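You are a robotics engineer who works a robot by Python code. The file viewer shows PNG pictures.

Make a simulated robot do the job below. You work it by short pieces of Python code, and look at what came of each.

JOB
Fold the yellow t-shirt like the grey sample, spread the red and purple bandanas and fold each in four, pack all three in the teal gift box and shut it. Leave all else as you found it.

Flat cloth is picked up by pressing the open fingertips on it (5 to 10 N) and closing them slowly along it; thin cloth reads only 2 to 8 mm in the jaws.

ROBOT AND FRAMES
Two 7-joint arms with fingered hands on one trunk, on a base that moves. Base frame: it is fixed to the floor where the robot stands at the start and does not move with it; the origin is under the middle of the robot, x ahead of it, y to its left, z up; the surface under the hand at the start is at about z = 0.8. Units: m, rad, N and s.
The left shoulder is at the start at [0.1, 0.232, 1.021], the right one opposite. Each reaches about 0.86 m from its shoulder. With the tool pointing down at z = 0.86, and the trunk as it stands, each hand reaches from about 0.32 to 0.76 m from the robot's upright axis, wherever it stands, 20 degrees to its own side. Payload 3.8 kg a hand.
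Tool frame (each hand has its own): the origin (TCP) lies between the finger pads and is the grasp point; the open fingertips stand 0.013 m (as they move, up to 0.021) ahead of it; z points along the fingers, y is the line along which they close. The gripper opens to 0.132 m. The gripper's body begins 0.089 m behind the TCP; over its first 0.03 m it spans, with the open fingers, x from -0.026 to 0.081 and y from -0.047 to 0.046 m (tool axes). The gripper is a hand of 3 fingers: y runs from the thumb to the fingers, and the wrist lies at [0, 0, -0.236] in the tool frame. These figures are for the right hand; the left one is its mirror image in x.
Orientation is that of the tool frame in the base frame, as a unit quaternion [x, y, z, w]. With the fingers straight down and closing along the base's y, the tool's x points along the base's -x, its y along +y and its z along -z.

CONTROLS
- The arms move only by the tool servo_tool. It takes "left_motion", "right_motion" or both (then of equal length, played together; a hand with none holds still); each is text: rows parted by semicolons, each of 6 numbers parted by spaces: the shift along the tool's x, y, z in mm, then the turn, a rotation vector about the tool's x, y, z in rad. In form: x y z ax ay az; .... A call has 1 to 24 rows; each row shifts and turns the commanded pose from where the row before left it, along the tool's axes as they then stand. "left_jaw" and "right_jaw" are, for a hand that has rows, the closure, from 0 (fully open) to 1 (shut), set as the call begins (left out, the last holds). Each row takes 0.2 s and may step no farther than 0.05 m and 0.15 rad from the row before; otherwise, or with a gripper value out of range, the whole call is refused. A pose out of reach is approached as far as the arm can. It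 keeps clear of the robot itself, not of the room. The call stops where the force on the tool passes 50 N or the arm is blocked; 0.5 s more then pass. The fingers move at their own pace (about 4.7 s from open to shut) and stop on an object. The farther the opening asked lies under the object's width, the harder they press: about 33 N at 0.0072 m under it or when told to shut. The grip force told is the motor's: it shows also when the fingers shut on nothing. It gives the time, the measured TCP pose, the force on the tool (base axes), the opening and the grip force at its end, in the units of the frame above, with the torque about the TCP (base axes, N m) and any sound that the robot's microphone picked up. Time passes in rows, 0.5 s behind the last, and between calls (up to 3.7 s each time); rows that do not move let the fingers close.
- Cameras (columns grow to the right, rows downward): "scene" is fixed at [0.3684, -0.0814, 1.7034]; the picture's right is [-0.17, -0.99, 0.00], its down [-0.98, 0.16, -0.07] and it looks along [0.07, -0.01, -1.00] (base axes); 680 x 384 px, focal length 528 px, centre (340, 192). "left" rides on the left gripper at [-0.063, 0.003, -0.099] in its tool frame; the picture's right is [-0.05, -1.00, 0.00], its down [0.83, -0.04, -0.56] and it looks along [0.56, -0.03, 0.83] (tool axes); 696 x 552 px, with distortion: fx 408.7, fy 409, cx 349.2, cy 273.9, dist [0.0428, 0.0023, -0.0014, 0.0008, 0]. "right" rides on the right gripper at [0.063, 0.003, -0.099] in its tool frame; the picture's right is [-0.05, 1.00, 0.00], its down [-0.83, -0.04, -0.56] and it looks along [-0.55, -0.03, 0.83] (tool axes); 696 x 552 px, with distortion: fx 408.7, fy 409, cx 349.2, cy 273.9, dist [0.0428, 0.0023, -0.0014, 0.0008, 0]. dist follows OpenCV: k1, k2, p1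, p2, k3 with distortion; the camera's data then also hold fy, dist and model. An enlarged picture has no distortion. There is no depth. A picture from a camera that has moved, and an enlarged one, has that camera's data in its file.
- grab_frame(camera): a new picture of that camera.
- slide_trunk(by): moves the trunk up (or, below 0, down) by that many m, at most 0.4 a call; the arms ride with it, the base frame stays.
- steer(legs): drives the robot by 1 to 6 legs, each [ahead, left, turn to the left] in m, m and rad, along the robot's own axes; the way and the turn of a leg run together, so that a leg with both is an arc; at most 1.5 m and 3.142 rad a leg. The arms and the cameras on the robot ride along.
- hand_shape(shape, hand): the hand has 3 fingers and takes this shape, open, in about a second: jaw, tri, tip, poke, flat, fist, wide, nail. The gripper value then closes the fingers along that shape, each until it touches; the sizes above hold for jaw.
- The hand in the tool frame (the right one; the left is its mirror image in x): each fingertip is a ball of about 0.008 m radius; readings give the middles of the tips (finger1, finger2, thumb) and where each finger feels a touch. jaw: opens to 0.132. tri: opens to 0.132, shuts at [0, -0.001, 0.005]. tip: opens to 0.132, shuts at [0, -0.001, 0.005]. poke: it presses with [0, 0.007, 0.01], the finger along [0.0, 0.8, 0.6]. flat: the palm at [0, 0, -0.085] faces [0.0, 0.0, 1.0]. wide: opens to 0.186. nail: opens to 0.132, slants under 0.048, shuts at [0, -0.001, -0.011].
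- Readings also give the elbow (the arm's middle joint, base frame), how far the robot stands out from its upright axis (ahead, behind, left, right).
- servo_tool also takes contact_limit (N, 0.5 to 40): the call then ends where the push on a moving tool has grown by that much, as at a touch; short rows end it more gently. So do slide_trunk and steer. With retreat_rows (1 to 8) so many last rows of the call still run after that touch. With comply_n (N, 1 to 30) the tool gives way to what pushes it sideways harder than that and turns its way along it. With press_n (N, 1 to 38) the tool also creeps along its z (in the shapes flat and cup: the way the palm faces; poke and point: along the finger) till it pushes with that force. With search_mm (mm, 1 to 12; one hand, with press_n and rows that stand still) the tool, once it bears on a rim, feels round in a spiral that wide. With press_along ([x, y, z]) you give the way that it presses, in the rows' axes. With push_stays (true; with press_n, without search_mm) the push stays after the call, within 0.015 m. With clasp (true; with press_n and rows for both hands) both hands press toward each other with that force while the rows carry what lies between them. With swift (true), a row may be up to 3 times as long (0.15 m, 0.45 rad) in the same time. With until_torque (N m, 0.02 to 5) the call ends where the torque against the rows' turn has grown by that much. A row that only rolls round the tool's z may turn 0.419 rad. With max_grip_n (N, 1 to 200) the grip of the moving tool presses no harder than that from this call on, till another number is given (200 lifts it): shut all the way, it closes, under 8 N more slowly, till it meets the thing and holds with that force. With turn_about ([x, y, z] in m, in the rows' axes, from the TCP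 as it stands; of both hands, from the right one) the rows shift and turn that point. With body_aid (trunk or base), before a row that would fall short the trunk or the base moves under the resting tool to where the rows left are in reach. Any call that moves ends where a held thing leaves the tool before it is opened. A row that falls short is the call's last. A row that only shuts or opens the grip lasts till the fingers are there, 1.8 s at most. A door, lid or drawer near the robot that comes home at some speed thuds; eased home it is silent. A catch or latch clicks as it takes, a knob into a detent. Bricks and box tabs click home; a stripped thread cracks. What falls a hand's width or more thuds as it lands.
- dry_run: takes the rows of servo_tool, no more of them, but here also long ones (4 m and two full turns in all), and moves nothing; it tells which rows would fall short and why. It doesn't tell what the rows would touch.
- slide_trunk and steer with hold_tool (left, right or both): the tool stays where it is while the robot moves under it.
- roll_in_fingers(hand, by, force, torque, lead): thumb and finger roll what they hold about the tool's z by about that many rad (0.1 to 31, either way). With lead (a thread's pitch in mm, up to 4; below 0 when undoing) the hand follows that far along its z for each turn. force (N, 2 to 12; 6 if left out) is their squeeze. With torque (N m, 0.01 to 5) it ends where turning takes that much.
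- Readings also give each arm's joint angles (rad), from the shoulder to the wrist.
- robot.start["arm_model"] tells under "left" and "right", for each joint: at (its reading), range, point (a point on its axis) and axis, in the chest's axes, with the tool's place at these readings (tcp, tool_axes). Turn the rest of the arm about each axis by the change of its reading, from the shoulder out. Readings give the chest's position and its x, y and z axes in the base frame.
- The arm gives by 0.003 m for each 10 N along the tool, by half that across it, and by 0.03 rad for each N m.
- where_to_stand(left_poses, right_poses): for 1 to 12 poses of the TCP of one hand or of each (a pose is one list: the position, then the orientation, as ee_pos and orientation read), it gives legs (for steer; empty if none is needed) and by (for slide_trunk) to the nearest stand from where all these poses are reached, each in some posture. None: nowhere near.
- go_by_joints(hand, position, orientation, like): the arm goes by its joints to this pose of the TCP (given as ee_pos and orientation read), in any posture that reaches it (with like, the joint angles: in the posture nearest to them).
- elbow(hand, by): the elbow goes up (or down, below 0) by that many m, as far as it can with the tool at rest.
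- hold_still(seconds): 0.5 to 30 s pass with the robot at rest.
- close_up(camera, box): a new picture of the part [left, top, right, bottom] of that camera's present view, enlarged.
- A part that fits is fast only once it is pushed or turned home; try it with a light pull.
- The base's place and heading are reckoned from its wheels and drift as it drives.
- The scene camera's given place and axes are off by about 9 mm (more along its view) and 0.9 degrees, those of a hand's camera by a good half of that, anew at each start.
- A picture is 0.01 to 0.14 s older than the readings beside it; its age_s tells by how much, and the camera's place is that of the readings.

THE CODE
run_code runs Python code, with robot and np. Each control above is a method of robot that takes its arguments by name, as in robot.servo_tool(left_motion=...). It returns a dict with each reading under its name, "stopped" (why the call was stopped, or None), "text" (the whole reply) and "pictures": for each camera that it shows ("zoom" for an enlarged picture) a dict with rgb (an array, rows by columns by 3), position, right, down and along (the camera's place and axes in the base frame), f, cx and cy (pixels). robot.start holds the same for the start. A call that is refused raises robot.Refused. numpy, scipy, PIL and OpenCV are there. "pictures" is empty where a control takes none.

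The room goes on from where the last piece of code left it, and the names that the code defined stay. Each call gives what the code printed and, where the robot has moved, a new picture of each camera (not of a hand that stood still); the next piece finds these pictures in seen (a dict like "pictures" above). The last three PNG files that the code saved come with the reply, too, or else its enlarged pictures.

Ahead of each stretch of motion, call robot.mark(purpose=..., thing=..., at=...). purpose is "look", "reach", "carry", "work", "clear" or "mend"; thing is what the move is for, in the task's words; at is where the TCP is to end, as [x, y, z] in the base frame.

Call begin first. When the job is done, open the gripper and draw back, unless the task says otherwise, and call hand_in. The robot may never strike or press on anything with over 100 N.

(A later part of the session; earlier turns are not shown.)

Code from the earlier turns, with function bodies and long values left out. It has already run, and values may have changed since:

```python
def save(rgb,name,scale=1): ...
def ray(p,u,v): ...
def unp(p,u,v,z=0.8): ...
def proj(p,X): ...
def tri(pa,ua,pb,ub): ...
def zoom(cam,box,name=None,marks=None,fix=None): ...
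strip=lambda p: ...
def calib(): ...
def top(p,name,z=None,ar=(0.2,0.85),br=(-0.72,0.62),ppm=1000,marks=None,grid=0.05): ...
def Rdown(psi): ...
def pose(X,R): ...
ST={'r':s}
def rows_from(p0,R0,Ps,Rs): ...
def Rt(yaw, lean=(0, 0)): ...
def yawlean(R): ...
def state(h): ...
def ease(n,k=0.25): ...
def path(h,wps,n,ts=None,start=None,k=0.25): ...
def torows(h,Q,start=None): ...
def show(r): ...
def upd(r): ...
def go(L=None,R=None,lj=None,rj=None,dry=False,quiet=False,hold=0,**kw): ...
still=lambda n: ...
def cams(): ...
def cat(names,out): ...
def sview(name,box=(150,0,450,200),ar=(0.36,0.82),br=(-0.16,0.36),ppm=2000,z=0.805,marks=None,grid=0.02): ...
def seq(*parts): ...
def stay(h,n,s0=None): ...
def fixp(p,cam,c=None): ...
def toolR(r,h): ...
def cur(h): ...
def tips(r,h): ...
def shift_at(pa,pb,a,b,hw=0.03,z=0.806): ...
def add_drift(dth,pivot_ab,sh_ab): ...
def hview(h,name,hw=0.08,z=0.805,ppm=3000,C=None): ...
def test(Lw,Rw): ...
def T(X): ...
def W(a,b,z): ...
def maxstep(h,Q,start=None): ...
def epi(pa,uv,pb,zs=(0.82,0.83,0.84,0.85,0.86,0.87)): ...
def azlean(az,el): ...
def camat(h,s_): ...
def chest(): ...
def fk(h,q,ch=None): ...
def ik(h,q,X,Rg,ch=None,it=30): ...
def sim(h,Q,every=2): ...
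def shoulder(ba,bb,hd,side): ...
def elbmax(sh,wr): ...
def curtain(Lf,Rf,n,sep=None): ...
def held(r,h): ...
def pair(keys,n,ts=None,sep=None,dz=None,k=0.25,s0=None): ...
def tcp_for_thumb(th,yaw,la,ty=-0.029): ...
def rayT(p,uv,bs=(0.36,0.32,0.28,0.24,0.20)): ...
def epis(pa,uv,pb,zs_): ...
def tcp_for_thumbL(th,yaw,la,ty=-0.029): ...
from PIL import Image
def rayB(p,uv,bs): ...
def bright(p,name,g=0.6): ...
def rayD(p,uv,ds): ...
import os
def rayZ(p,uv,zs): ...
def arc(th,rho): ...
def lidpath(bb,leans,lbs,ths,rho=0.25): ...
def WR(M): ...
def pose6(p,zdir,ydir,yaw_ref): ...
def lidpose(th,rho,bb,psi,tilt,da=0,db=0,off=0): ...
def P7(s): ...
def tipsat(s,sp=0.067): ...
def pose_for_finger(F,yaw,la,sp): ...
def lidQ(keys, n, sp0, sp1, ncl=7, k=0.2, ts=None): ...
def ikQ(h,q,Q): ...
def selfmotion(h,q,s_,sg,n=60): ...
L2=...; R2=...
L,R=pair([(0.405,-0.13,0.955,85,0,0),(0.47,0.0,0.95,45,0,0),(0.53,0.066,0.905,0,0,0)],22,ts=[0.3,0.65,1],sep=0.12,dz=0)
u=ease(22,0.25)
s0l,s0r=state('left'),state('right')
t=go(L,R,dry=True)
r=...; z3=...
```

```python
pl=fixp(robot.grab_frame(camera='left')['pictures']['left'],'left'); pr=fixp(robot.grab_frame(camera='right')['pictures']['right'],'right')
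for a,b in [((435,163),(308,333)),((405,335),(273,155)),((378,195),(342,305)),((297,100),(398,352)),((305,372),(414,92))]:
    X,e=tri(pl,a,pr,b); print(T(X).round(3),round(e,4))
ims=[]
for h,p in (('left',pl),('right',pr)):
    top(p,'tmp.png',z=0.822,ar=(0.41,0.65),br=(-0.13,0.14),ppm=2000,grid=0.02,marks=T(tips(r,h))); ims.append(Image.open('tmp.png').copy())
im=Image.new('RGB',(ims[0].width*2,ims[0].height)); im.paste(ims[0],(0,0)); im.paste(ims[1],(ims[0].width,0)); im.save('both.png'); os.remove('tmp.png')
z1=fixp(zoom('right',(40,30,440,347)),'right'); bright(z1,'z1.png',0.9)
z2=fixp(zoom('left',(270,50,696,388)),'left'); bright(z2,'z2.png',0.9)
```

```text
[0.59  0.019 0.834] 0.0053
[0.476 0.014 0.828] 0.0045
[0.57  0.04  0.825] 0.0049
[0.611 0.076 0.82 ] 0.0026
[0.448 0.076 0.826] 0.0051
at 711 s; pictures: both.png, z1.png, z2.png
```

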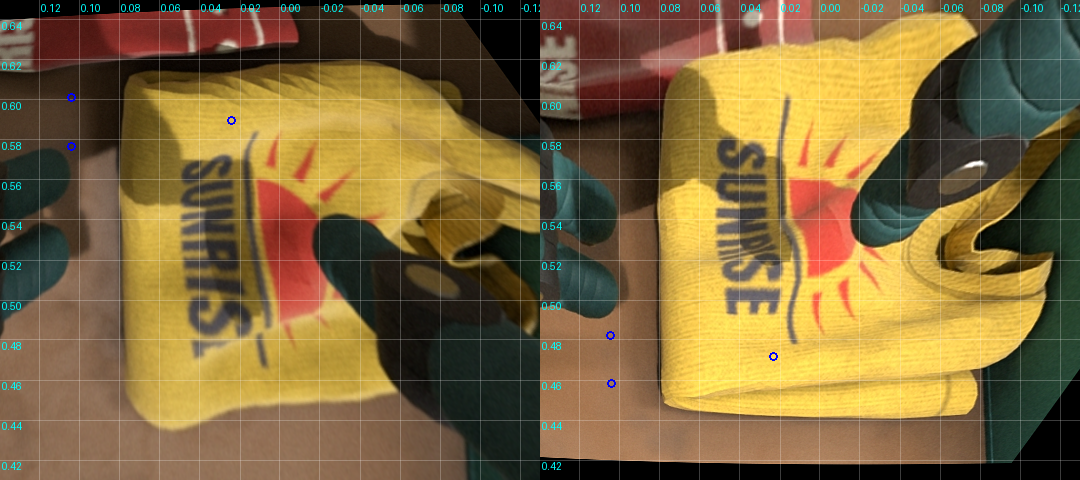

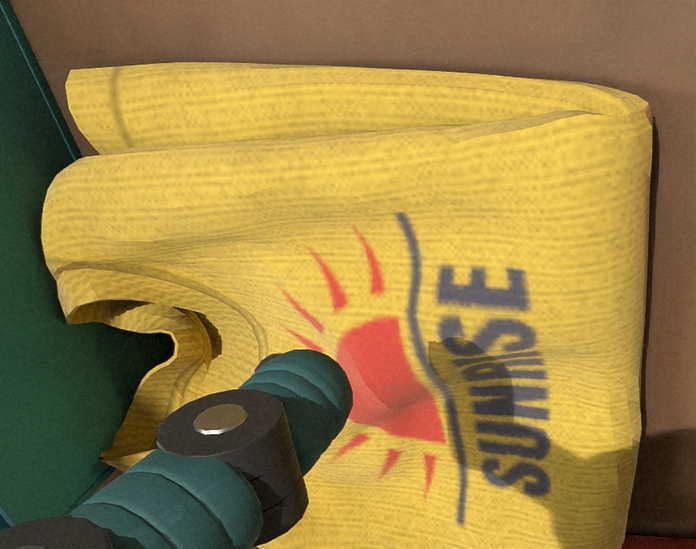

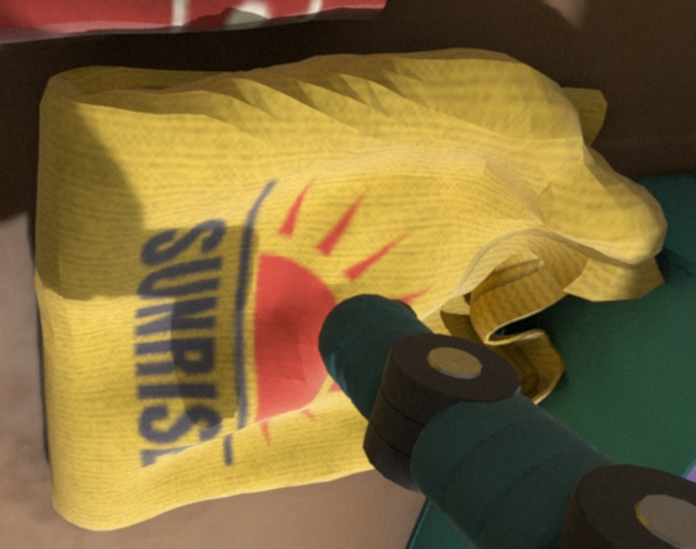

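```python
Lw=[0.584,0.059,0.8235,90,-4,-12]; Rw=[0.477,0.059,0.8205,96,5,-12]
L=path('left',[Lw],8); R=path('right',[Rw],8)
t=go(L,R,dry=True)
if t.startswith('every row'):
    robot.mark(purpose='reach',thing='yellow t-shirt',at=list(W(*Lw[:3])))
    r=go(L,R,lj=0.63,rj=0.63,quiet=True)
    r=go(still(3),still(3),press_n=7)
    r=go(still(14),still(14),lj=1,rj=1,press_n=7)
    print(held(r,'left'),held(r,'right'))
    z1=fixp(zoom('right',(100,60,500,377)),'right'); bright(z1,'z1.png',0.9)
```

```text
every row is in reach
left fingertips at the last pose, as now bent (base frame): [[0.599, -0.065, 0.809], [0.576, -0.058, 0.811], [0.567, -0.139, 0.827]]
right fingertips at the last pose, as now bent (base frame): [[0.47, -0.029, 0.806], [0.494, -0.033, 0.807], [0.468, -0.11, 0.825]]
t 714.1 stopped: None
  left [  0.5838   0.0589   0.8235  89.8064  -3.8273 -12.0922] F [0.0, 1.4, 6.1] gap 0.0483 grip 0.2 j [1.665, 0.572, -1.103, 1.358, -1.646, 1.477, -0.532] elb [0.4274 0.3496 1.0438]
  right [  0.4763   0.0603   0.8194  95.7149   4.8715 -11.7106] F [1.1, 1.2, 6.0] gap 0.0486 grip 0.1 j [2.566, 0.335, -2.271, 1.787, -1.044, 0.82, 3.012] elb [ 0.4055 -0.078   1.2798]
  > left_touch: [[-0.0155, 0.0309, 0.0136], -, -]
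  > right_touch: [[0.0159, 0.0308, 0.0138], -, -]
  > left joints allow a turn about the tool's z of: [2.443, -3.491]
  > right joints allow a turn about the tool's z of: [0.349, -6.109]
t 719.9 stopped: None
  left [  0.5828   0.0569   0.8196  89.7907  -4.2258 -12.6149] F [0.3, -0.2, 6.5] gap 0.0045 grip 33.1 j [1.658, 0.567, -1.103, 1.353, -1.644, 1.468, -0.538] elb [0.4266 0.3493 1.0407]
  right [  0.4768   0.0571   0.8148  95.7149   5.2212 -12.3401] F [0.8, -1.3, 7.6] gap 0.0051 grip 32.9 j [2.56, 0.325, -2.279, 1.785, -1.051, 0.819, 3.019] elb [ 0.4059 -0.0756  1.2778]
  > left joints allow a turn about the tool's z of: [2.443, -3.491]
  > right joints allow a turn about the tool's z of: [0.349, -6.109]
0.0211 0.0206
at 720 s; pictures: scene, right, left, z1.png
```

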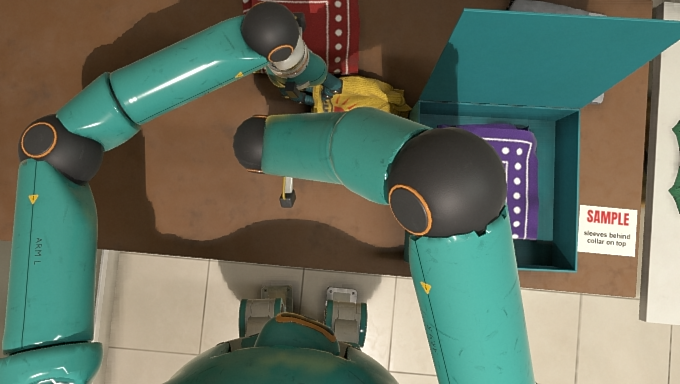

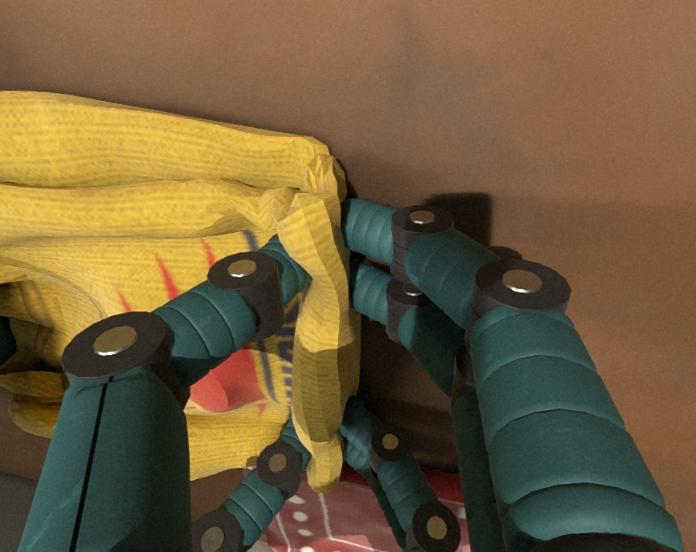

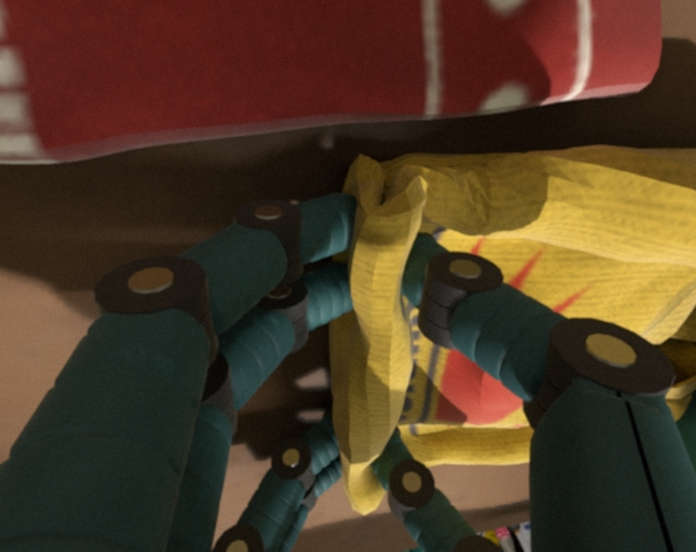

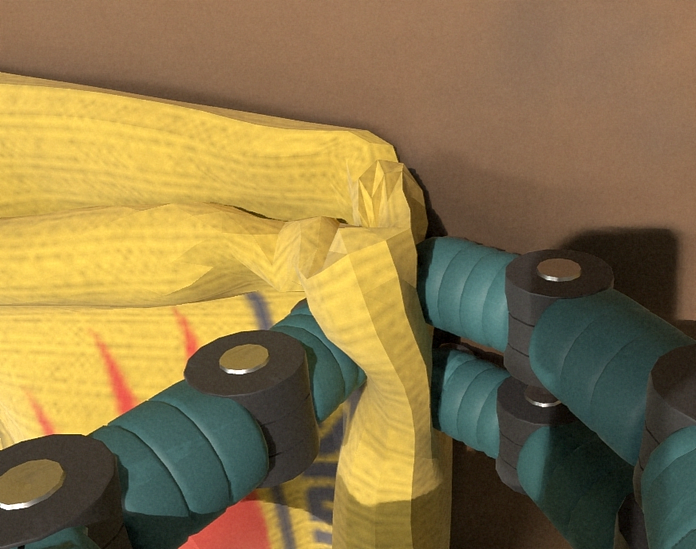

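```python
L,R=pair([(0.527,0.056,0.87,0,2,-8),(0.52,0.035,0.95,0,6,-3),(0.512,0.035,1.03,8,11,0)],16,ts=[0.27,0.62,1],dz=0.003,sep=0.106)
u=ease(16,0.25); L[:,4]+=-4*u; R[:,4]+=4*u
t=go(L,R,dry=True)
if t.startswith('every row'):
    robot.mark(purpose='carry',thing='yellow t-shirt',at=list(W(0.40,-0.24,0.865)))
    r=go(L,R)
    print(held(r,'left'),held(r,'right'))
```

```text
every row is in reach
left fingertips at the last pose, as now bent (base frame): [[0.568, -0.109, 1.025], [0.544, -0.107, 1.021], [0.553, -0.128, 1.025]]
right fingertips at the last pose, as now bent (base frame): [[0.441, -0.093, 1.019], [0.464, -0.094, 1.024], [0.452, -0.114, 1.023]]
t 723.8 stopped: None
  left [ 0.5644  0.0411  1.0279 98.0614  6.9232  0.5015] F [-0.9, 0.3, 0.2] gap 0.0045 grip 33.4 j [2.157, 0.59, -1.185, 1.433, -1.477, 1.733, -0.157] elb [0.43   0.31   1.2011]
  right [  0.4608   0.0266   1.026  103.7975  14.8729   0.3151] F [1.8, -0.5, -0.7] gap 0.0051 grip 33.0 j [2.796, 0.923, -1.925, 2.121, -1.15, 1.117, 2.929] elb [ 0.3494 -0.2506  1.3641]
  > left joints allow a turn about the tool's z of: [2.793, -3.142]
  > right joints allow a turn about the tool's z of: [0.175, -6.109]
0.0211 0.0206
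at 724 s; pictures: scene, right, left
```

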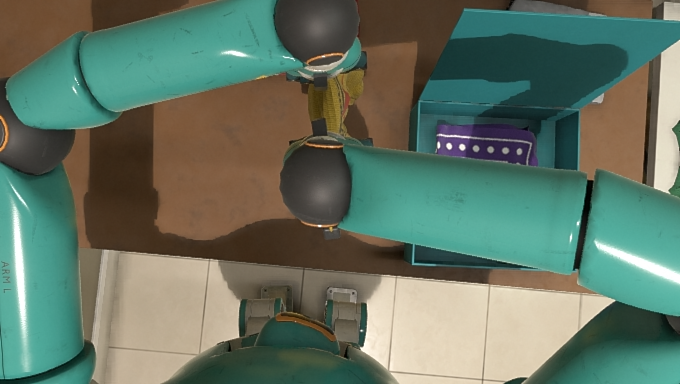

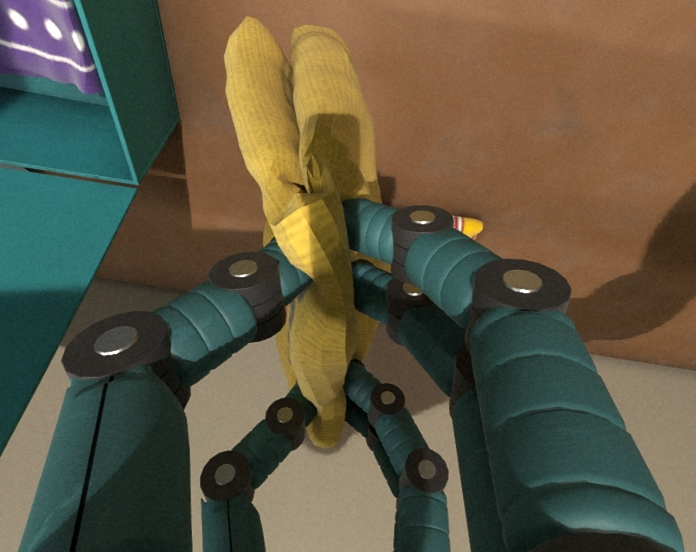

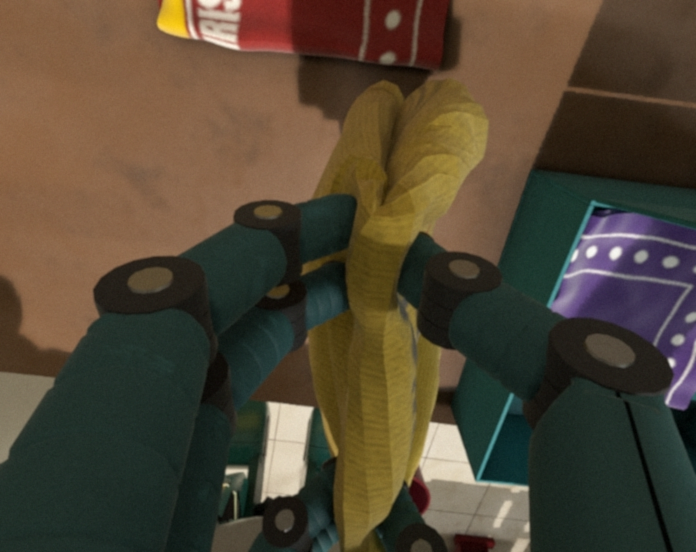

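```python
L1,R1=pair([(0.505,0.03,1.10,45,16,0),(0.50,-0.08,1.125,88,19,0),(0.503,-0.225,1.11,92.5,20,0),(0.506,-0.238,1.06,92.8,21,0)],24,ts=[0.25,0.55,0.83,1],dz=0.003,sep=0.105,k=0.15)
u=ease(24,0.15); w=np.minimum(1,u/0.6); L1[:,5]=-13*w; R1[:,5]=4*w
L2,R2=pair([(0.534,-0.238,1.003,92.8,23,0),(0.530,-0.238,0.970,92.8,23,0),(0.488,-0.240,0.930,92.8,20,0),(0.440,-0.242,0.888,92.8,15,0),(0.402,-0.244,0.860,92.8,11,0)],22,ts=[0.25,0.4,0.61,0.83,1],dz=0.003,sep=0.105,s0=(L1[-1],R1[-1]),k=0.15)
u=ease(22,0.15); L2[:,5]=-13+2*u; R2[:,5]=4+0*u
print(maxstep('left',L1),maxstep('right',R1),L1[-1].round(2),R1[-1].round(2))
t=go(np.vstack([L1[1::2],L2[1::2]]),np.vstack([R1[1::2],R2[1::2]]),dry=True)
if t.startswith('every row'):
    r=go(L1,R1,swift=max(maxstep('left',L1)[1],maxstep('right',R1)[1])>0.149)
    print(held(r,'left'),held(r,'right'))
```

```text
(np.float64(30.441867551121103), np.float64(0.15000176665626308)) (np.float64(30.468155507020768), np.float64(0.1464389975382241)) [  0.5   -0.19   1.06 182.91  21.   -13.  ] [  0.51  -0.29   1.06 188.65  21.     4.  ]
every row is in reach
left fingertips at the last pose, as now bent (base frame): [[0.335, -0.28, 0.854], [0.329, -0.303, 0.858], [0.352, -0.295, 0.861]]
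right fingertips at the last pose, as now bent (base frame): [[0.308, -0.404, 0.853], [0.311, -0.38, 0.853], [0.328, -0.395, 0.859]]
t 730.7 stopped: None
  left [  0.5033  -0.1853   1.0626 182.9539  21.0861 -12.7966] F [-0.4, -1.1, -0.4] gap 0.0045 grip 32.7 j [2.403, 0.164, -1.23, 1.241, -1.602, 1.452, 1.632] elb [0.3933 0.1591 1.237 ]
  right [  0.5092  -0.2897   1.058  188.7301  20.7983   4.1148] F [0.7, 0.7, 0.2] gap 0.0054 grip 33.4 j [2.278, 1.962, -1.485, 2.154, -1.335, 1.435, 0.6] elb [ 0.1925 -0.4864  1.2129]
  > left joints allow a turn about the tool's z of: [4.538, -1.396]
  > right joints allow a turn about the tool's z of: [2.269, -3.491]
0.019799999999999998 0.0206
at 731 s; pictures: scene, right, left
```

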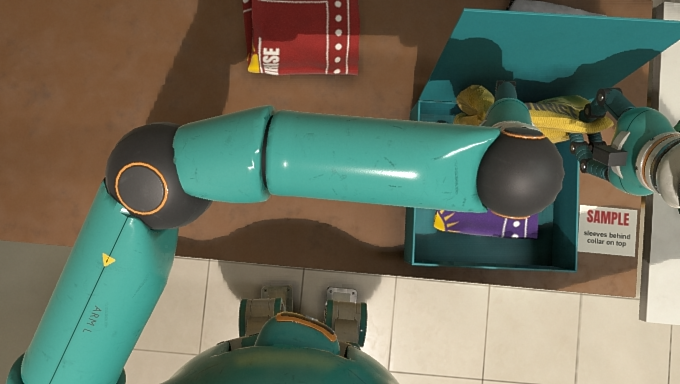

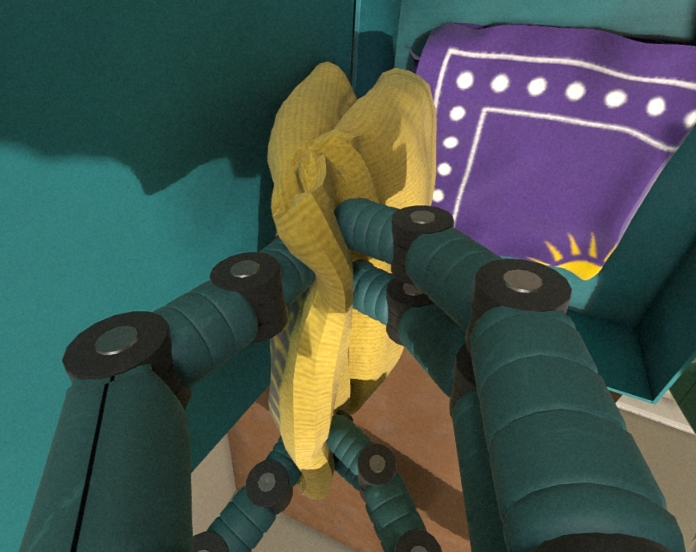

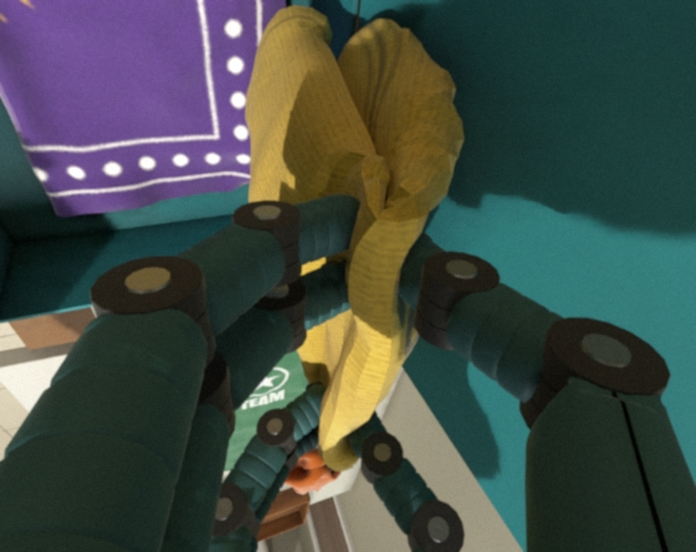

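```python
pl=fixp(robot.grab_frame(camera='left')['pictures']['left'],'left'); pr=fixp(robot.grab_frame(camera='right')['pictures']['right'],'right')
for uv in [(300,10),(385,20),(455,95),(252,110)]: rayZ(pl,uv,[0.94,0.92,0.90])
for uv in [(328,63),(395,70),(275,125),(435,150)]: rayZ(pr,uv,[0.94,0.92,0.90])
z3=fixp(zoom('scene',(400,50,640,190)),'scene'); bright(z3,'z3.png',0.7)
ps=fixp(robot.grab_frame(camera='scene')['pictures']['scene'],'scene')
for uv in [(476,85),(457,100)]: rayZ(ps,uv,[0.96,0.94,0.92,0.90])
for uv in [(419,101),(580,110),(412,264),(577,270)]: rayZ(ps,uv,[0.888])
bright(pl,'l.png',0.6); bright(pr,'r.png',0.6)
```

```text
(300, 10) [[0.518, -0.156, 0.94], [0.524, -0.161, 0.92], [0.529, -0.167, 0.9]]
(385, 20) [[0.558, -0.158, 0.94], [0.568, -0.163, 0.92], [0.578, -0.169, 0.9]]
(455, 95) [[0.609, -0.192, 0.94], [0.624, -0.201, 0.92], [0.639, -0.211, 0.9]]
(252, 110) [[0.497, -0.198, 0.94], [0.5, -0.208, 0.92], [0.503, -0.218, 0.9]]
(328, 63) [[0.568, -0.312, 0.94], [0.576, -0.308, 0.92], [0.585, -0.304, 0.9]]
(395, 70) [[0.533, -0.315, 0.94], [0.538, -0.311, 0.92], [0.543, -0.307, 0.9]]
(275, 125) [[0.599, -0.276, 0.94], [0.611, -0.268, 0.92], [0.622, -0.26, 0.9]]
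(435, 150) [[0.506, -0.282, 0.94], [0.509, -0.274, 0.92], [0.511, -0.267, 0.9]]
(476, 85) [[0.583, -0.176, 0.96], [0.588, -0.181, 0.94], [0.594, -0.186, 0.92], [0.6, -0.191, 0.9]]
(457, 100) [[0.558, -0.151, 0.96], [0.564, -0.155, 0.94], [0.569, -0.16, 0.92], [0.574, -0.164, 0.9]]
(419, 101) [[0.569, -0.108, 0.888]]
(580, 110) [[0.58, -0.36, 0.888]]
(412, 264) [[0.317, -0.118, 0.888]]
(577, 270) [[0.331, -0.373, 0.888]]
at 735 s; pictures: z3.png, l.png, r.png
```

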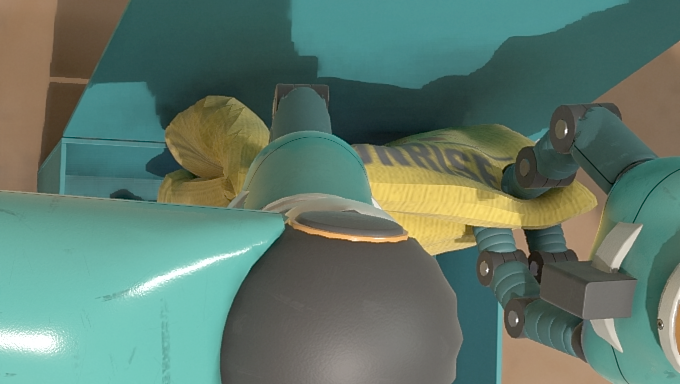

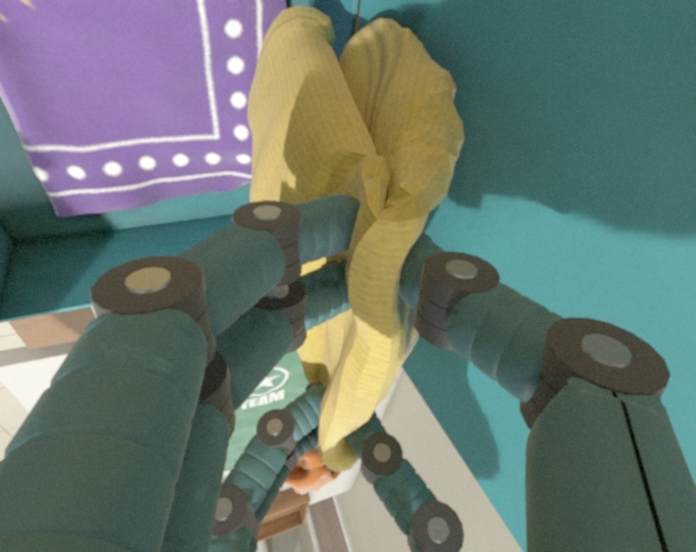

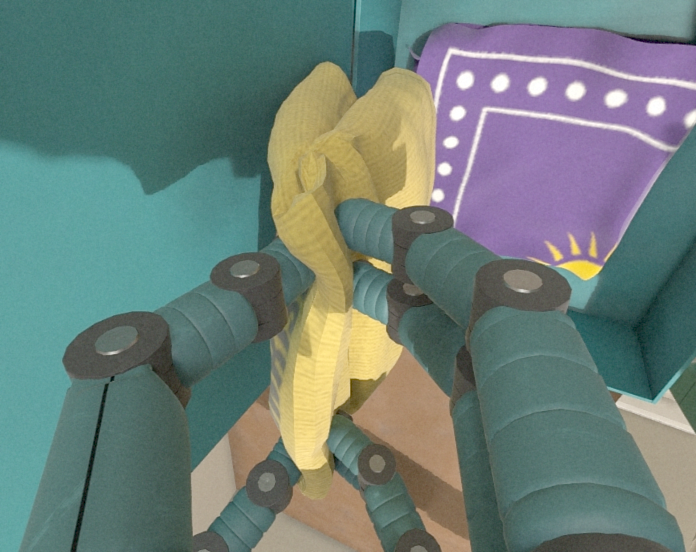

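```python
L2,R2=pair([(0.484,-0.238,1.052,92.8,20,0),(0.487,-0.238,1.012,92.8,20,0),(0.504,-0.238,0.984,92.8,22,0),(0.496,-0.238,0.960,92.8,22,0),(0.466,-0.240,0.926,92.8,20,0),(0.433,-0.242,0.889,92.8,16,0),(0.404,-0.243,0.862,92.8,12,0)],24,ts=[0.13,0.28,0.42,0.53,0.69,0.85,1],dz=0.003,sep=0.105,k=0.12)
u=ease(24,0.12); L2[:,5]=-13+2*u; R2[:,5]=4+0*u; R2[:,3]-=4*u
t=go(L2,R2,dry=True)
if t.startswith('every row'):
    r=go(L2,R2)
    print(held(r,'left'),held(r,'right'))
    z3=fixp(zoom('scene',(390,80,620,290)),'scene'); bright(z3,'z3.png',0.7)
```

```text
every row is in reach
left fingertips at the last pose, as now bent (base frame): [[0.338, -0.28, 0.856], [0.332, -0.303, 0.859], [0.354, -0.295, 0.863]]
right fingertips at the last pose, as now bent (base frame): [[0.31, -0.404, 0.854], [0.314, -0.381, 0.855], [0.33, -0.396, 0.861]]
t 741.9 stopped: None
  left [  0.4016  -0.1908   0.8632 182.1912  12.2408 -11.5244] F [-0.4, -1.1, 0.1] gap 0.0045 grip 33.2 j [2.133, 0.035, -1.442, 1.515, -1.77, 1.276, 1.963] elb [0.4078 0.1433 1.138 ]
  right [  0.4077  -0.2959   0.8609 184.3909  12.1982   3.7779] F [1.0, 1.3, 0.0] gap 0.0054 grip 32.8 j [2.014, 2.115, -1.913, 2.498, -1.735, 1.026, 0.803] elb [ 0.1436 -0.4966  1.1961]
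  > left joints allow a turn about the tool's z of: [4.887, -1.047]
  > right joints allow a turn about the tool's z of: [2.094, -3.665]
0.019799999999999998 0.0206
at 742 s; pictures: scene, right, left, z3.png
```

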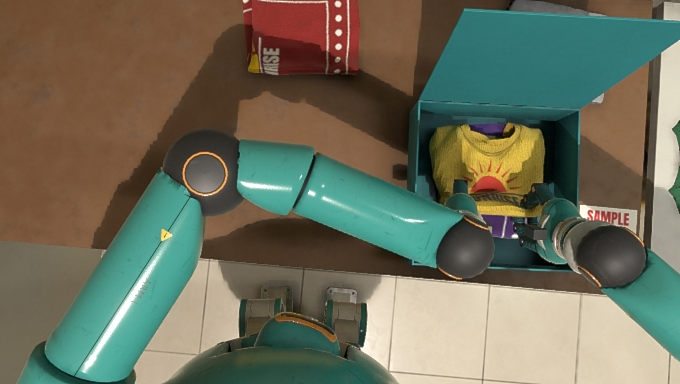

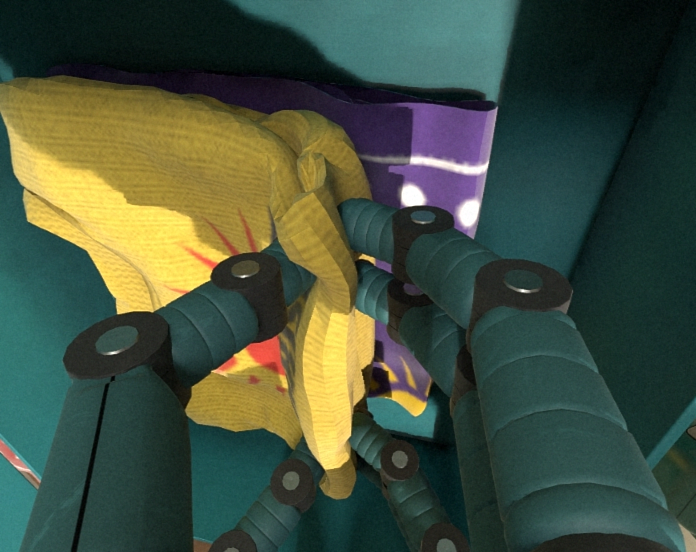

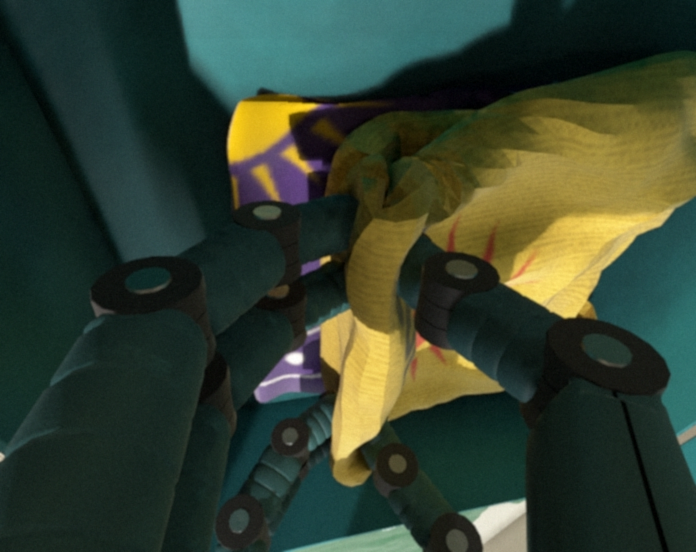

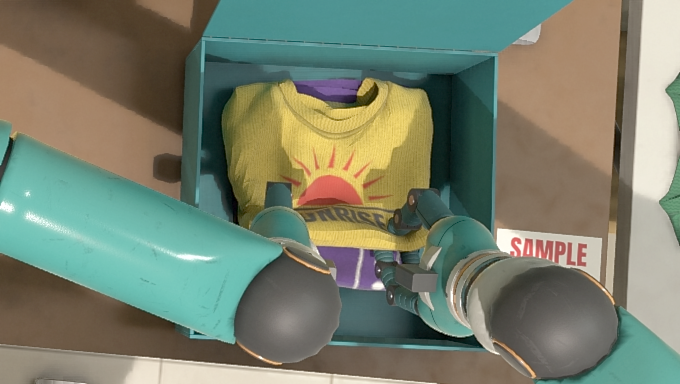

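```python
L=path('left',[[0.392,-0.191,0.854,182,8,-9],[0.380,-0.191,0.856,182,1,-9],[0.369,-0.191,0.876,181,-5,-9],[0.372,-0.188,0.95,181,-3,-10]],17,ts=[0.2,0.47,0.68,1],k=0.12)
R=path('right',[[0.398,-0.296,0.851,184,7,4],[0.387,-0.296,0.853,183,1,4],[0.376,-0.296,0.873,182,-5,4],[0.385,-0.293,0.948,181,-3,4]],17,ts=[0.2,0.47,0.68,1],k=0.12)
t=go(L,R,dry=True)
if t.startswith('every row'):
    robot.mark(purpose='clear',thing='yellow t-shirt',at=list(W(*L[-1,:3])))
    r=go(L,R,lj=0.76,rj=0.76)
    z3=fixp(zoom('scene',(390,80,620,290)),'scene'); bright(z3,'z3.png',0.7)
```

```text
every row is in reach
left fingertips at the last pose, as now bent (base frame): [[0.309, -0.269, 0.944], [0.303, -0.292, 0.946], [0.326, -0.285, 0.945]]
right fingertips at the last pose, as now bent (base frame): [[0.286, -0.395, 0.942], [0.292, -0.372, 0.943], [0.309, -0.389, 0.944]]
t 745.8 stopped: None
  left [  0.3726  -0.1875   0.9502 181.2251  -3.1568  -9.8078] F [-0.2, 0.3, 0.5] gap 0.0326 grip 0.0 j [2.185, 0.068, -1.218, 1.395, -1.431, 1.447, 1.763] elb [0.4082 0.1487 1.1619]
  right [  0.385   -0.2931   0.9482 181.1042  -3.0812   4.3023] F [0.8, -0.4, 0.0] gap 0.033 grip 0.0 j [2.196, 2.075, -1.709, 2.354, -1.232, 1.484, 0.731] elb [ 0.1586 -0.4948  1.1991]
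  > left joints allow a turn about the tool's z of: [4.712, -1.222]
  > right joints allow a turn about the tool's z of: [2.269, -3.665]
at 746 s; pictures: scene, right, left, z3.png
```

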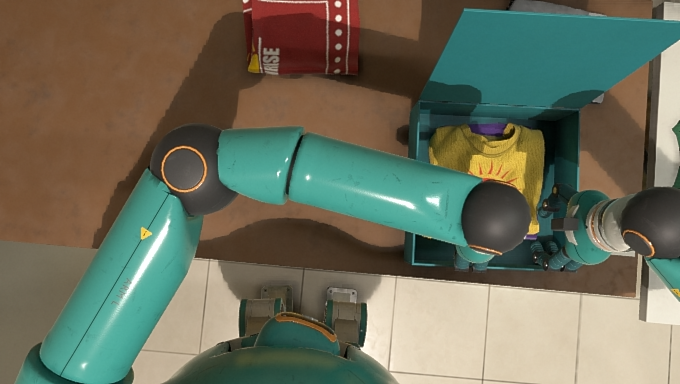

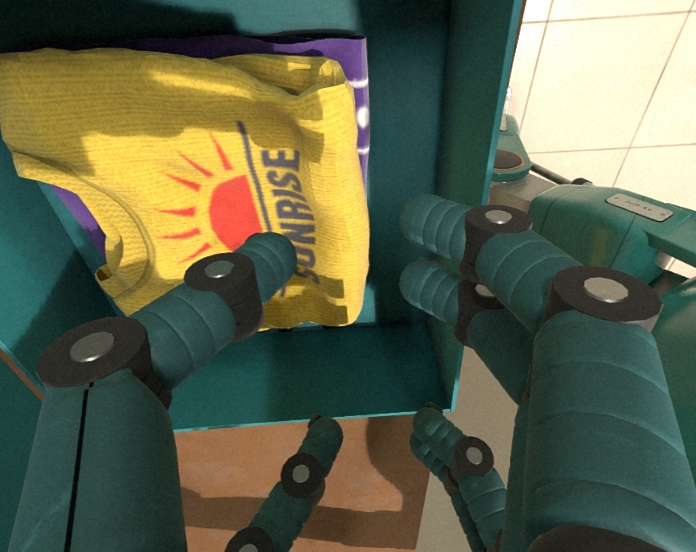

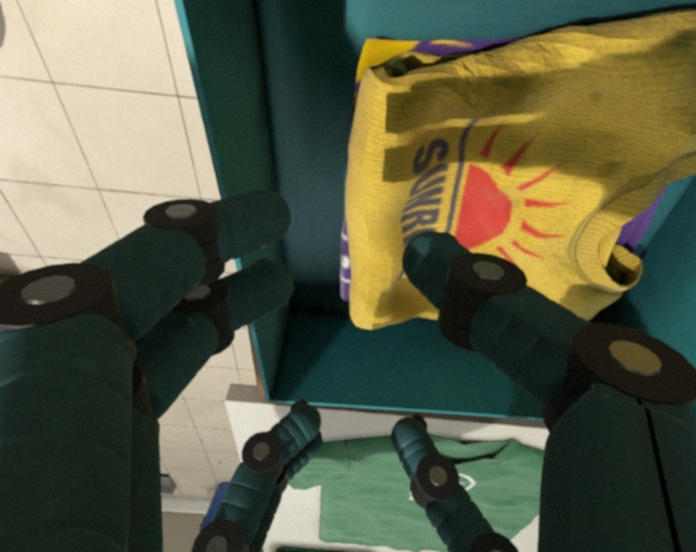

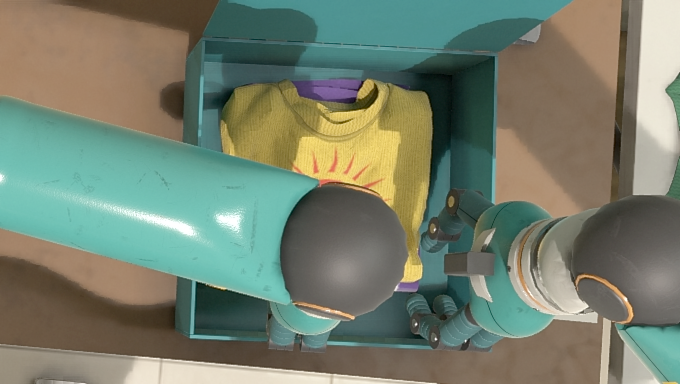

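```python
pl=fixp(robot.grab_frame(camera='left')['pictures']['left'],'left'); pr=fixp(robot.grab_frame(camera='right')['pictures']['right'],'right')
ims=[]
for z in (0.84,0.855):
    row=[]
    for p in (pl,pr):
        top(p,'tmp.png',z=z,ar=(0.34,0.58),br=(-0.36,-0.12),ppm=1900,grid=0.02); row.append(np.array(Image.open('tmp.png').convert('RGB')).astype(float))
    ims.append(np.hstack([row[0],row[1],(row[0]+row[1])/2]))
Image.fromarray(np.vstack(ims).astype(np.uint8)).save('both.png'); os.remove('tmp.png')
sview('sv.png',box=(200,0,400,110),ar=(0.58,0.76),br=(-0.04,0.23),ppm=2600,z=0.815)
```

```text
at 746 s; pictures: both.png, sv.png
```

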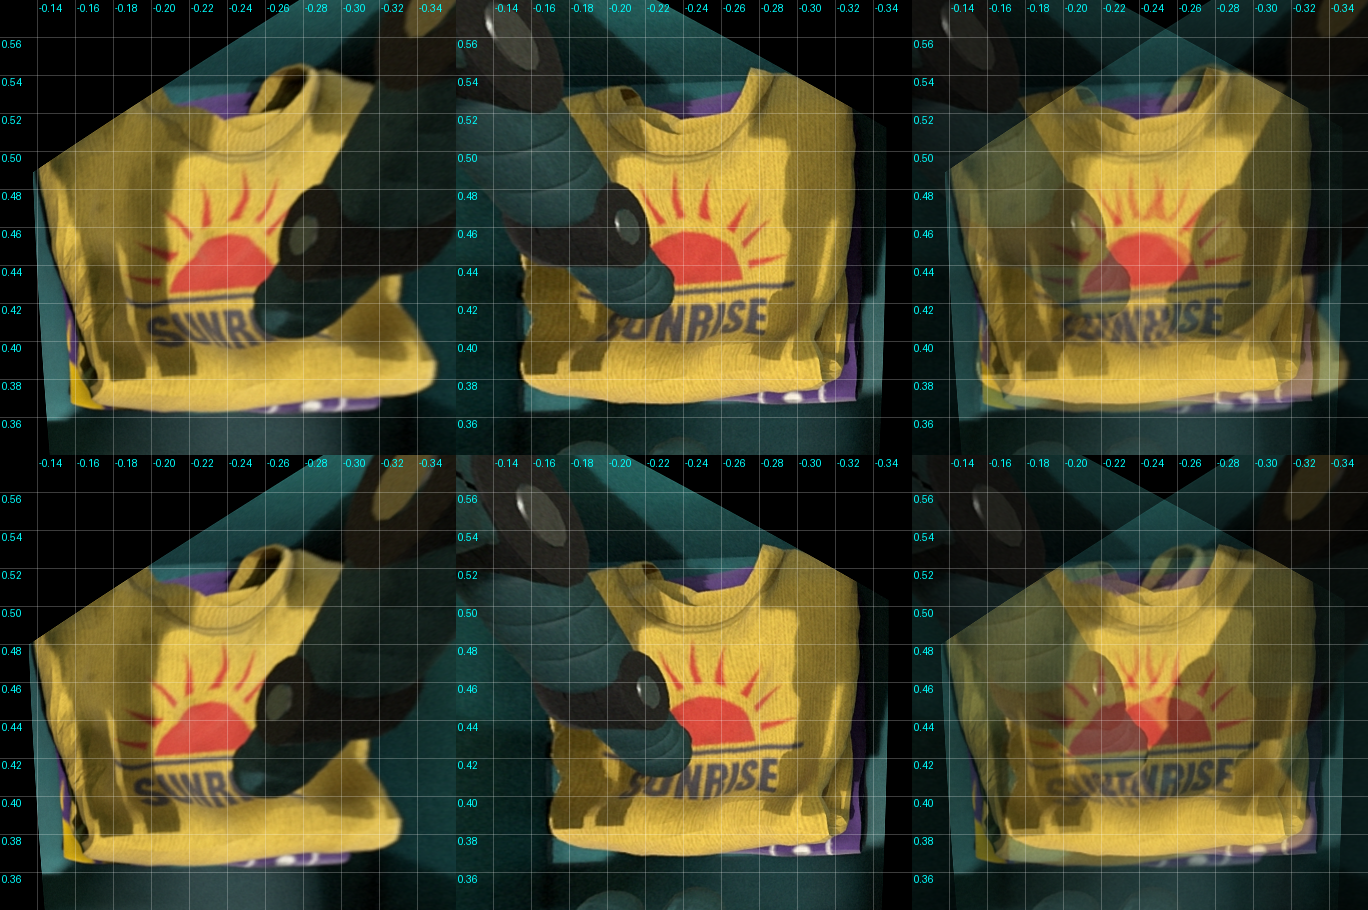

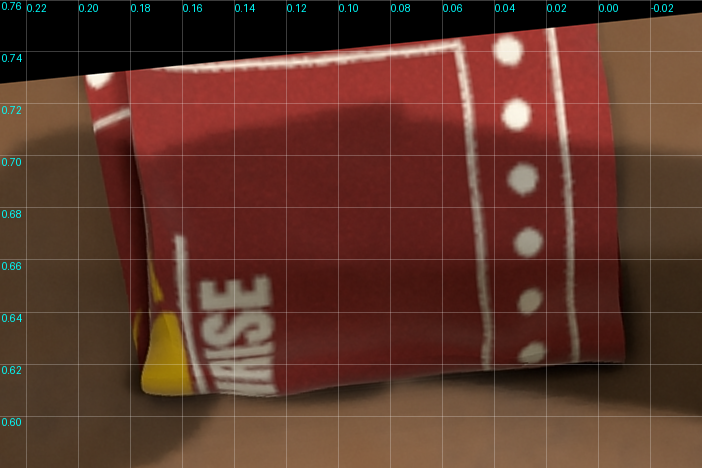

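```python
def lidclear(h,Q):
    q=np.array(ST['r'][h+'_joint angles']); out=[]
    G=np.array([[0.569+0.011*(v)+0.15*s,-0.108-0.252*v,0.888+0.989*s] for v in np.linspace(0,1,12) for s in np.linspace(0,0.269,14)])
    for s_ in Q:
        q,e=ik(h,q,W(*s_[:3]),Rt(s_[3],s_[4:6])); p,Rr,P,Ax=fk(h,q); P=T(P); p=T(p)
        pts=np.vstack([np.linspace(P[3],P[5],10),np.linspace(P[5],p,8)])
        out.append(np.linalg.norm(pts[:,None]-G[None],axis=2).min())
    return np.round(out,3)
L=path('left',[[0.43,-0.03,0.965,183,3,-8],[0.56,0.13,0.94,185,9,-4],[0.623,0.148,0.885,185,10,-2]],20,ts=[0.33,0.72,1])
R=path('right',[[0.435,-0.145,0.963,183,3,4],[0.56,0.01,0.938,185,9,2],[0.628,0.024,0.883,185,10,0]],20,ts=[0.33,0.72,1])
print(lidclear('right',np.vstack([R,[[0.63,0.024,0.817,185,10,0]]])),lidclear('left',L)); sim('right',R,10)
t=go(L,R,dry=True)
```

```text
[0.199 0.195 0.19  0.183 0.173 0.161 0.149 0.134 0.115 0.104 0.102 0.109
 0.117 0.117 0.108 0.097 0.09  0.084 0.08  0.079 0.071] [0.206 0.203 0.196 0.187 0.178 0.171 0.168 0.17  0.176 0.188 0.204 0.221
 0.234 0.241 0.246 0.252 0.257 0.259 0.26  0.26 ]
0 [ 0.386 -0.289  0.949] elb [ 0.165 -0.494  1.2  ] wr [ 0.398 -0.306  1.184] q [ 2.2   2.07 -1.71  2.36 -1.23  1.48  0.75] err 0.0001
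10 [ 0.507 -0.035  0.953] elb [ 0.402 -0.331  1.245] wr [ 0.478 -0.047  1.187] q [ 2.27  1.13 -1.64  2.08 -1.37  1.27  1.36] err 0.0
19 [0.628 0.024 0.883] elb [ 0.454 -0.233  1.193] wr [0.587 0.024 1.116] q [ 2.13  0.77 -1.7   1.53 -1.47  1.22  1.16] err 0.0
every row is in reach
left fingertips at the last pose, as now bent (base frame): [[0.619, -0.008, 0.874], [0.615, -0.032, 0.876], [0.664, -0.028, 0.884]]
right fingertips at the last pose, as now bent (base frame): [[0.587, -0.152, 0.873], [0.591, -0.129, 0.872], [0.636, -0.149, 0.882]]
at 746 s; pictures: scene
```

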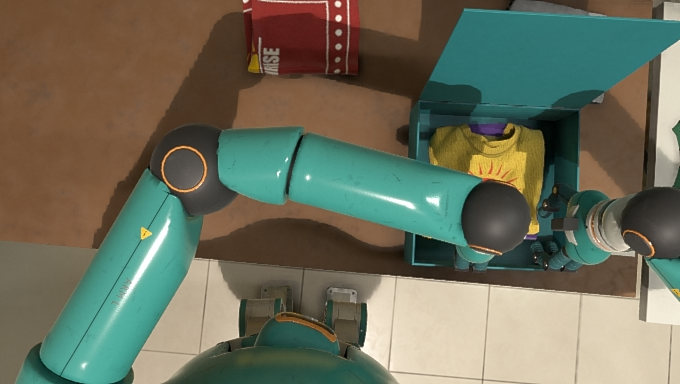

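```python
L=path('left',[[0.43,-0.03,0.965,183,3,-9],[0.555,0.13,0.94,185,10,-8],[0.623,0.148,0.885,185,11,-6]],20,ts=[0.33,0.72,1])
R=path('right',[[0.435,-0.145,0.963,183,3,2],[0.555,0.012,0.938,185,10,-2],[0.628,0.025,0.883,185,11,-4]],20,ts=[0.33,0.72,1])
print(lidclear('right',np.vstack([R,[[0.63,0.025,0.817,185,11,-4]]]))[-6:])
t=go(L,R,dry=True)
if t.startswith('every row'):
    robot.mark(purpose='reach',thing='red bandana',at=list(W(*L[-1,:3])))
    r=go(L,R,lj=0.64,rj=0.70)
    ims=[]
    for h in ('left','right'):
        p=fixp(robot.grab_frame(camera=h)['pictures'][h],h)
        top(p,'tmp.png',z=0.812,ar=(0.57,0.82),br=(-0.05,0.23),ppm=2200,grid=0.02,marks=T(tips(r,h))); ims.append(Image.open('tmp.png').copy())
    im=Image.new('RGB',(ims[0].width*2,ims[0].height)); im.paste(ims[0],(0,0)); im.paste(ims[1],(ims[0].width,0)); im.save('both.png'); os.remove('tmp.png')
```

```text
[0.108 0.101 0.094 0.09  0.088 0.079]
every row is in reach
left fingertips at the last pose, as now bent (base frame): [[0.619, -0.008, 0.873], [0.615, -0.032, 0.876], [0.664, -0.028, 0.884]]
right fingertips at the last pose, as now bent (base frame): [[0.587, -0.151, 0.874], [0.592, -0.128, 0.872], [0.636, -0.148, 0.883]]
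t 750.2 stopped: None
  left [  0.6233   0.1475   0.8832 184.8044  10.6679  -6.1796] F [-0.1, 0.0, 0.4] gap 0.0474 grip 0.0 j [1.843, 0.86, -1.295, 1.588, -1.658, 1.356, 1.173] elb [0.413  0.4183 1.1231]
  right [  0.6284   0.0246   0.8824 185.1436  10.7166  -4.0759] F [0.7, -0.2, 0.1] gap 0.0403 grip 0.0 j [2.145, 0.726, -1.705, 1.499, -1.492, 1.281, 1.18] elb [ 0.4548 -0.2191  1.1932]
  > left joints allow a turn about the tool's z of: [4.189, -1.745]
  > right joints allow a turn about the tool's z of: [1.745, -4.189]
at 750 s; pictures: scene, right, left, both.png
```

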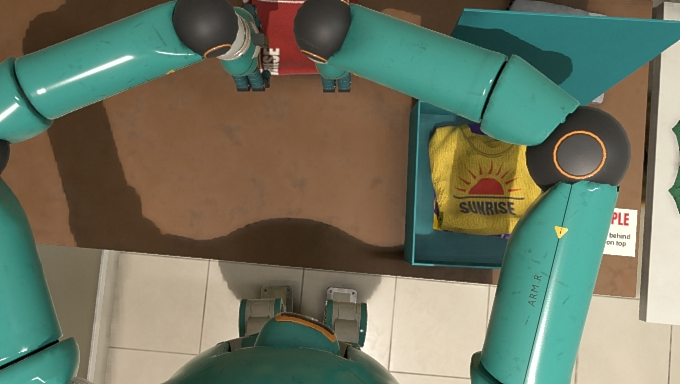

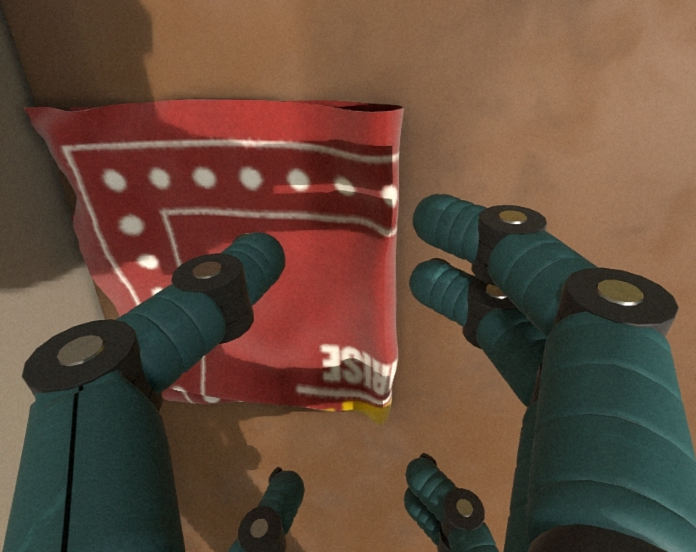

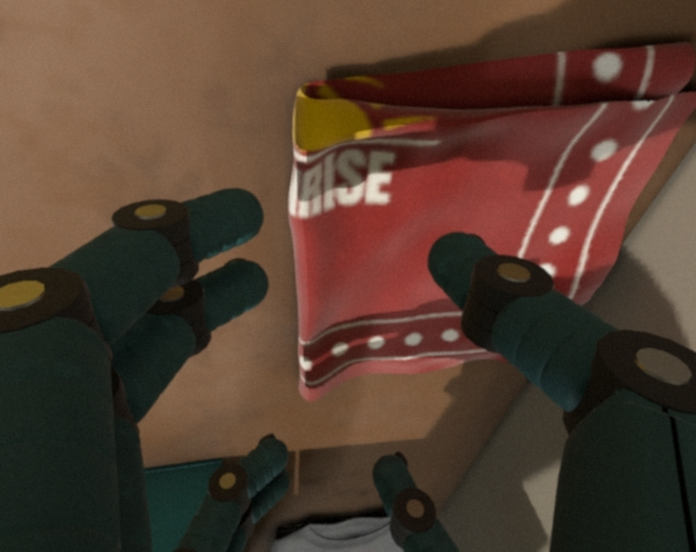

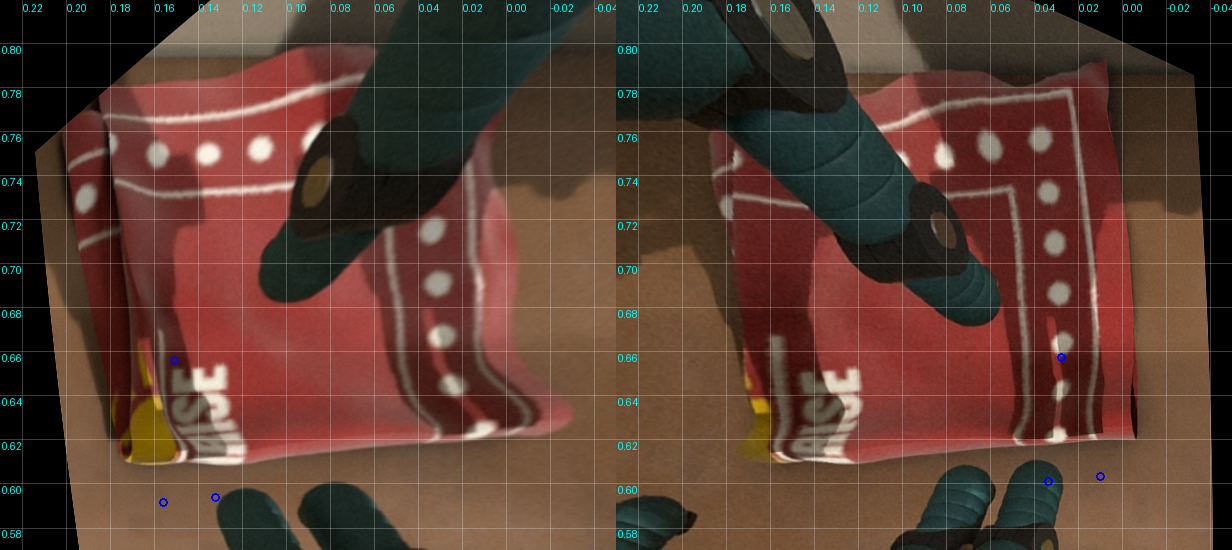

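```python
Lw=[0.625,0.147,0.8235,185,10,-4]; Rw=[0.631,0.027,0.8195,185,10,-3]
L=path('left',[Lw],7); R=path('right',[Rw],7)
t=go(L,R,dry=True)
if t.startswith('every row'):
    robot.mark(purpose='reach',thing='red bandana',at=list(W(*Lw[:3])))
    r=go(L,R,quiet=True)
    r=go(still(3),still(3),press_n=7)
    r=go(still(14),still(14),lj=1,rj=1,press_n=7)
    print(held(r,'left'),held(r,'right'),np.round(r['right_fingertips'],4))
    z1=fixp(zoom('right',(150,100,470,354)),'right'); bright(z1,'z1.png',0.6)
```

```text
every row is in reach
left fingertips at the last pose, as now bent (base frame): [[0.613, -0.008, 0.813], [0.609, -0.031, 0.815], [0.674, -0.03, 0.826]]
right fingertips at the last pose, as now bent (base frame): [[0.587, -0.149, 0.81], [0.591, -0.125, 0.808], [0.644, -0.147, 0.82]]
t 753.2 stopped: None
  left [  0.6245   0.1463   0.8226 185.1436  10.0893  -3.7796] F [-1.1, 1.5, 6.2] gap 0.0477 grip 0.0 j [1.772, 0.792, -1.349, 1.531, -1.745, 1.304, 1.183] elb [0.4187 0.4052 1.0929]
  right [  0.6307   0.0271   0.8163 184.8194  10.0665  -2.8205] F [-2.4, -1.7, 9.3] gap 0.0403 grip 0.0 j [2.032, 0.675, -1.731, 1.447, -1.564, 1.183, 1.19] elb [ 0.4617 -0.2128  1.1519]
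  > left_touch: [[-0.0169, 0.0309, 0.0143], -, -]
  > right_touch: [-, [-0.016, 0.0267, 0.0133], -]
  > left joints allow a turn about the tool's z of: [4.189, -2.269]
  > right joints allow a turn about the tool's z of: [1.745, -4.189]
t 758.5 stopped: None
  left [  0.6261   0.1459   0.8198 185.0552  10.6267  -4.0216] F [-1.2, -0.5, 6.8] gap 0.0 grip 32.5 j [1.765, 0.791, -1.351, 1.531, -1.756, 1.293, 1.185] elb [0.4187 0.4052 1.0909]
  right [  0.6329   0.0271   0.8127 184.7308  10.5479  -2.7442] F [-0.2, 0.5, 7.3] gap 0.0 grip 33.1 j [2.026, 0.674, -1.735, 1.447, -1.578, 1.175, 1.199] elb [ 0.4625 -0.2127  1.1501]
  > left_touch: [[-0.0161, 0.0087, 0.0142], -, -]
  > right_touch: [-, [-0.0166, 0.0022, 0.0144], -]
  > left joints allow a turn about the tool's z of: [4.189, -2.269]
  > right joints allow a turn about the tool's z of: [1.745, -4.189]
0.0161 0.0134 [[ 0.0123  0.0046  0.0048]
 [-0.0115  0.0038  0.0046]
 [ 0.     -0.0088  0.0041]]
at 759 s; pictures: scene, right, left, z1.png
```

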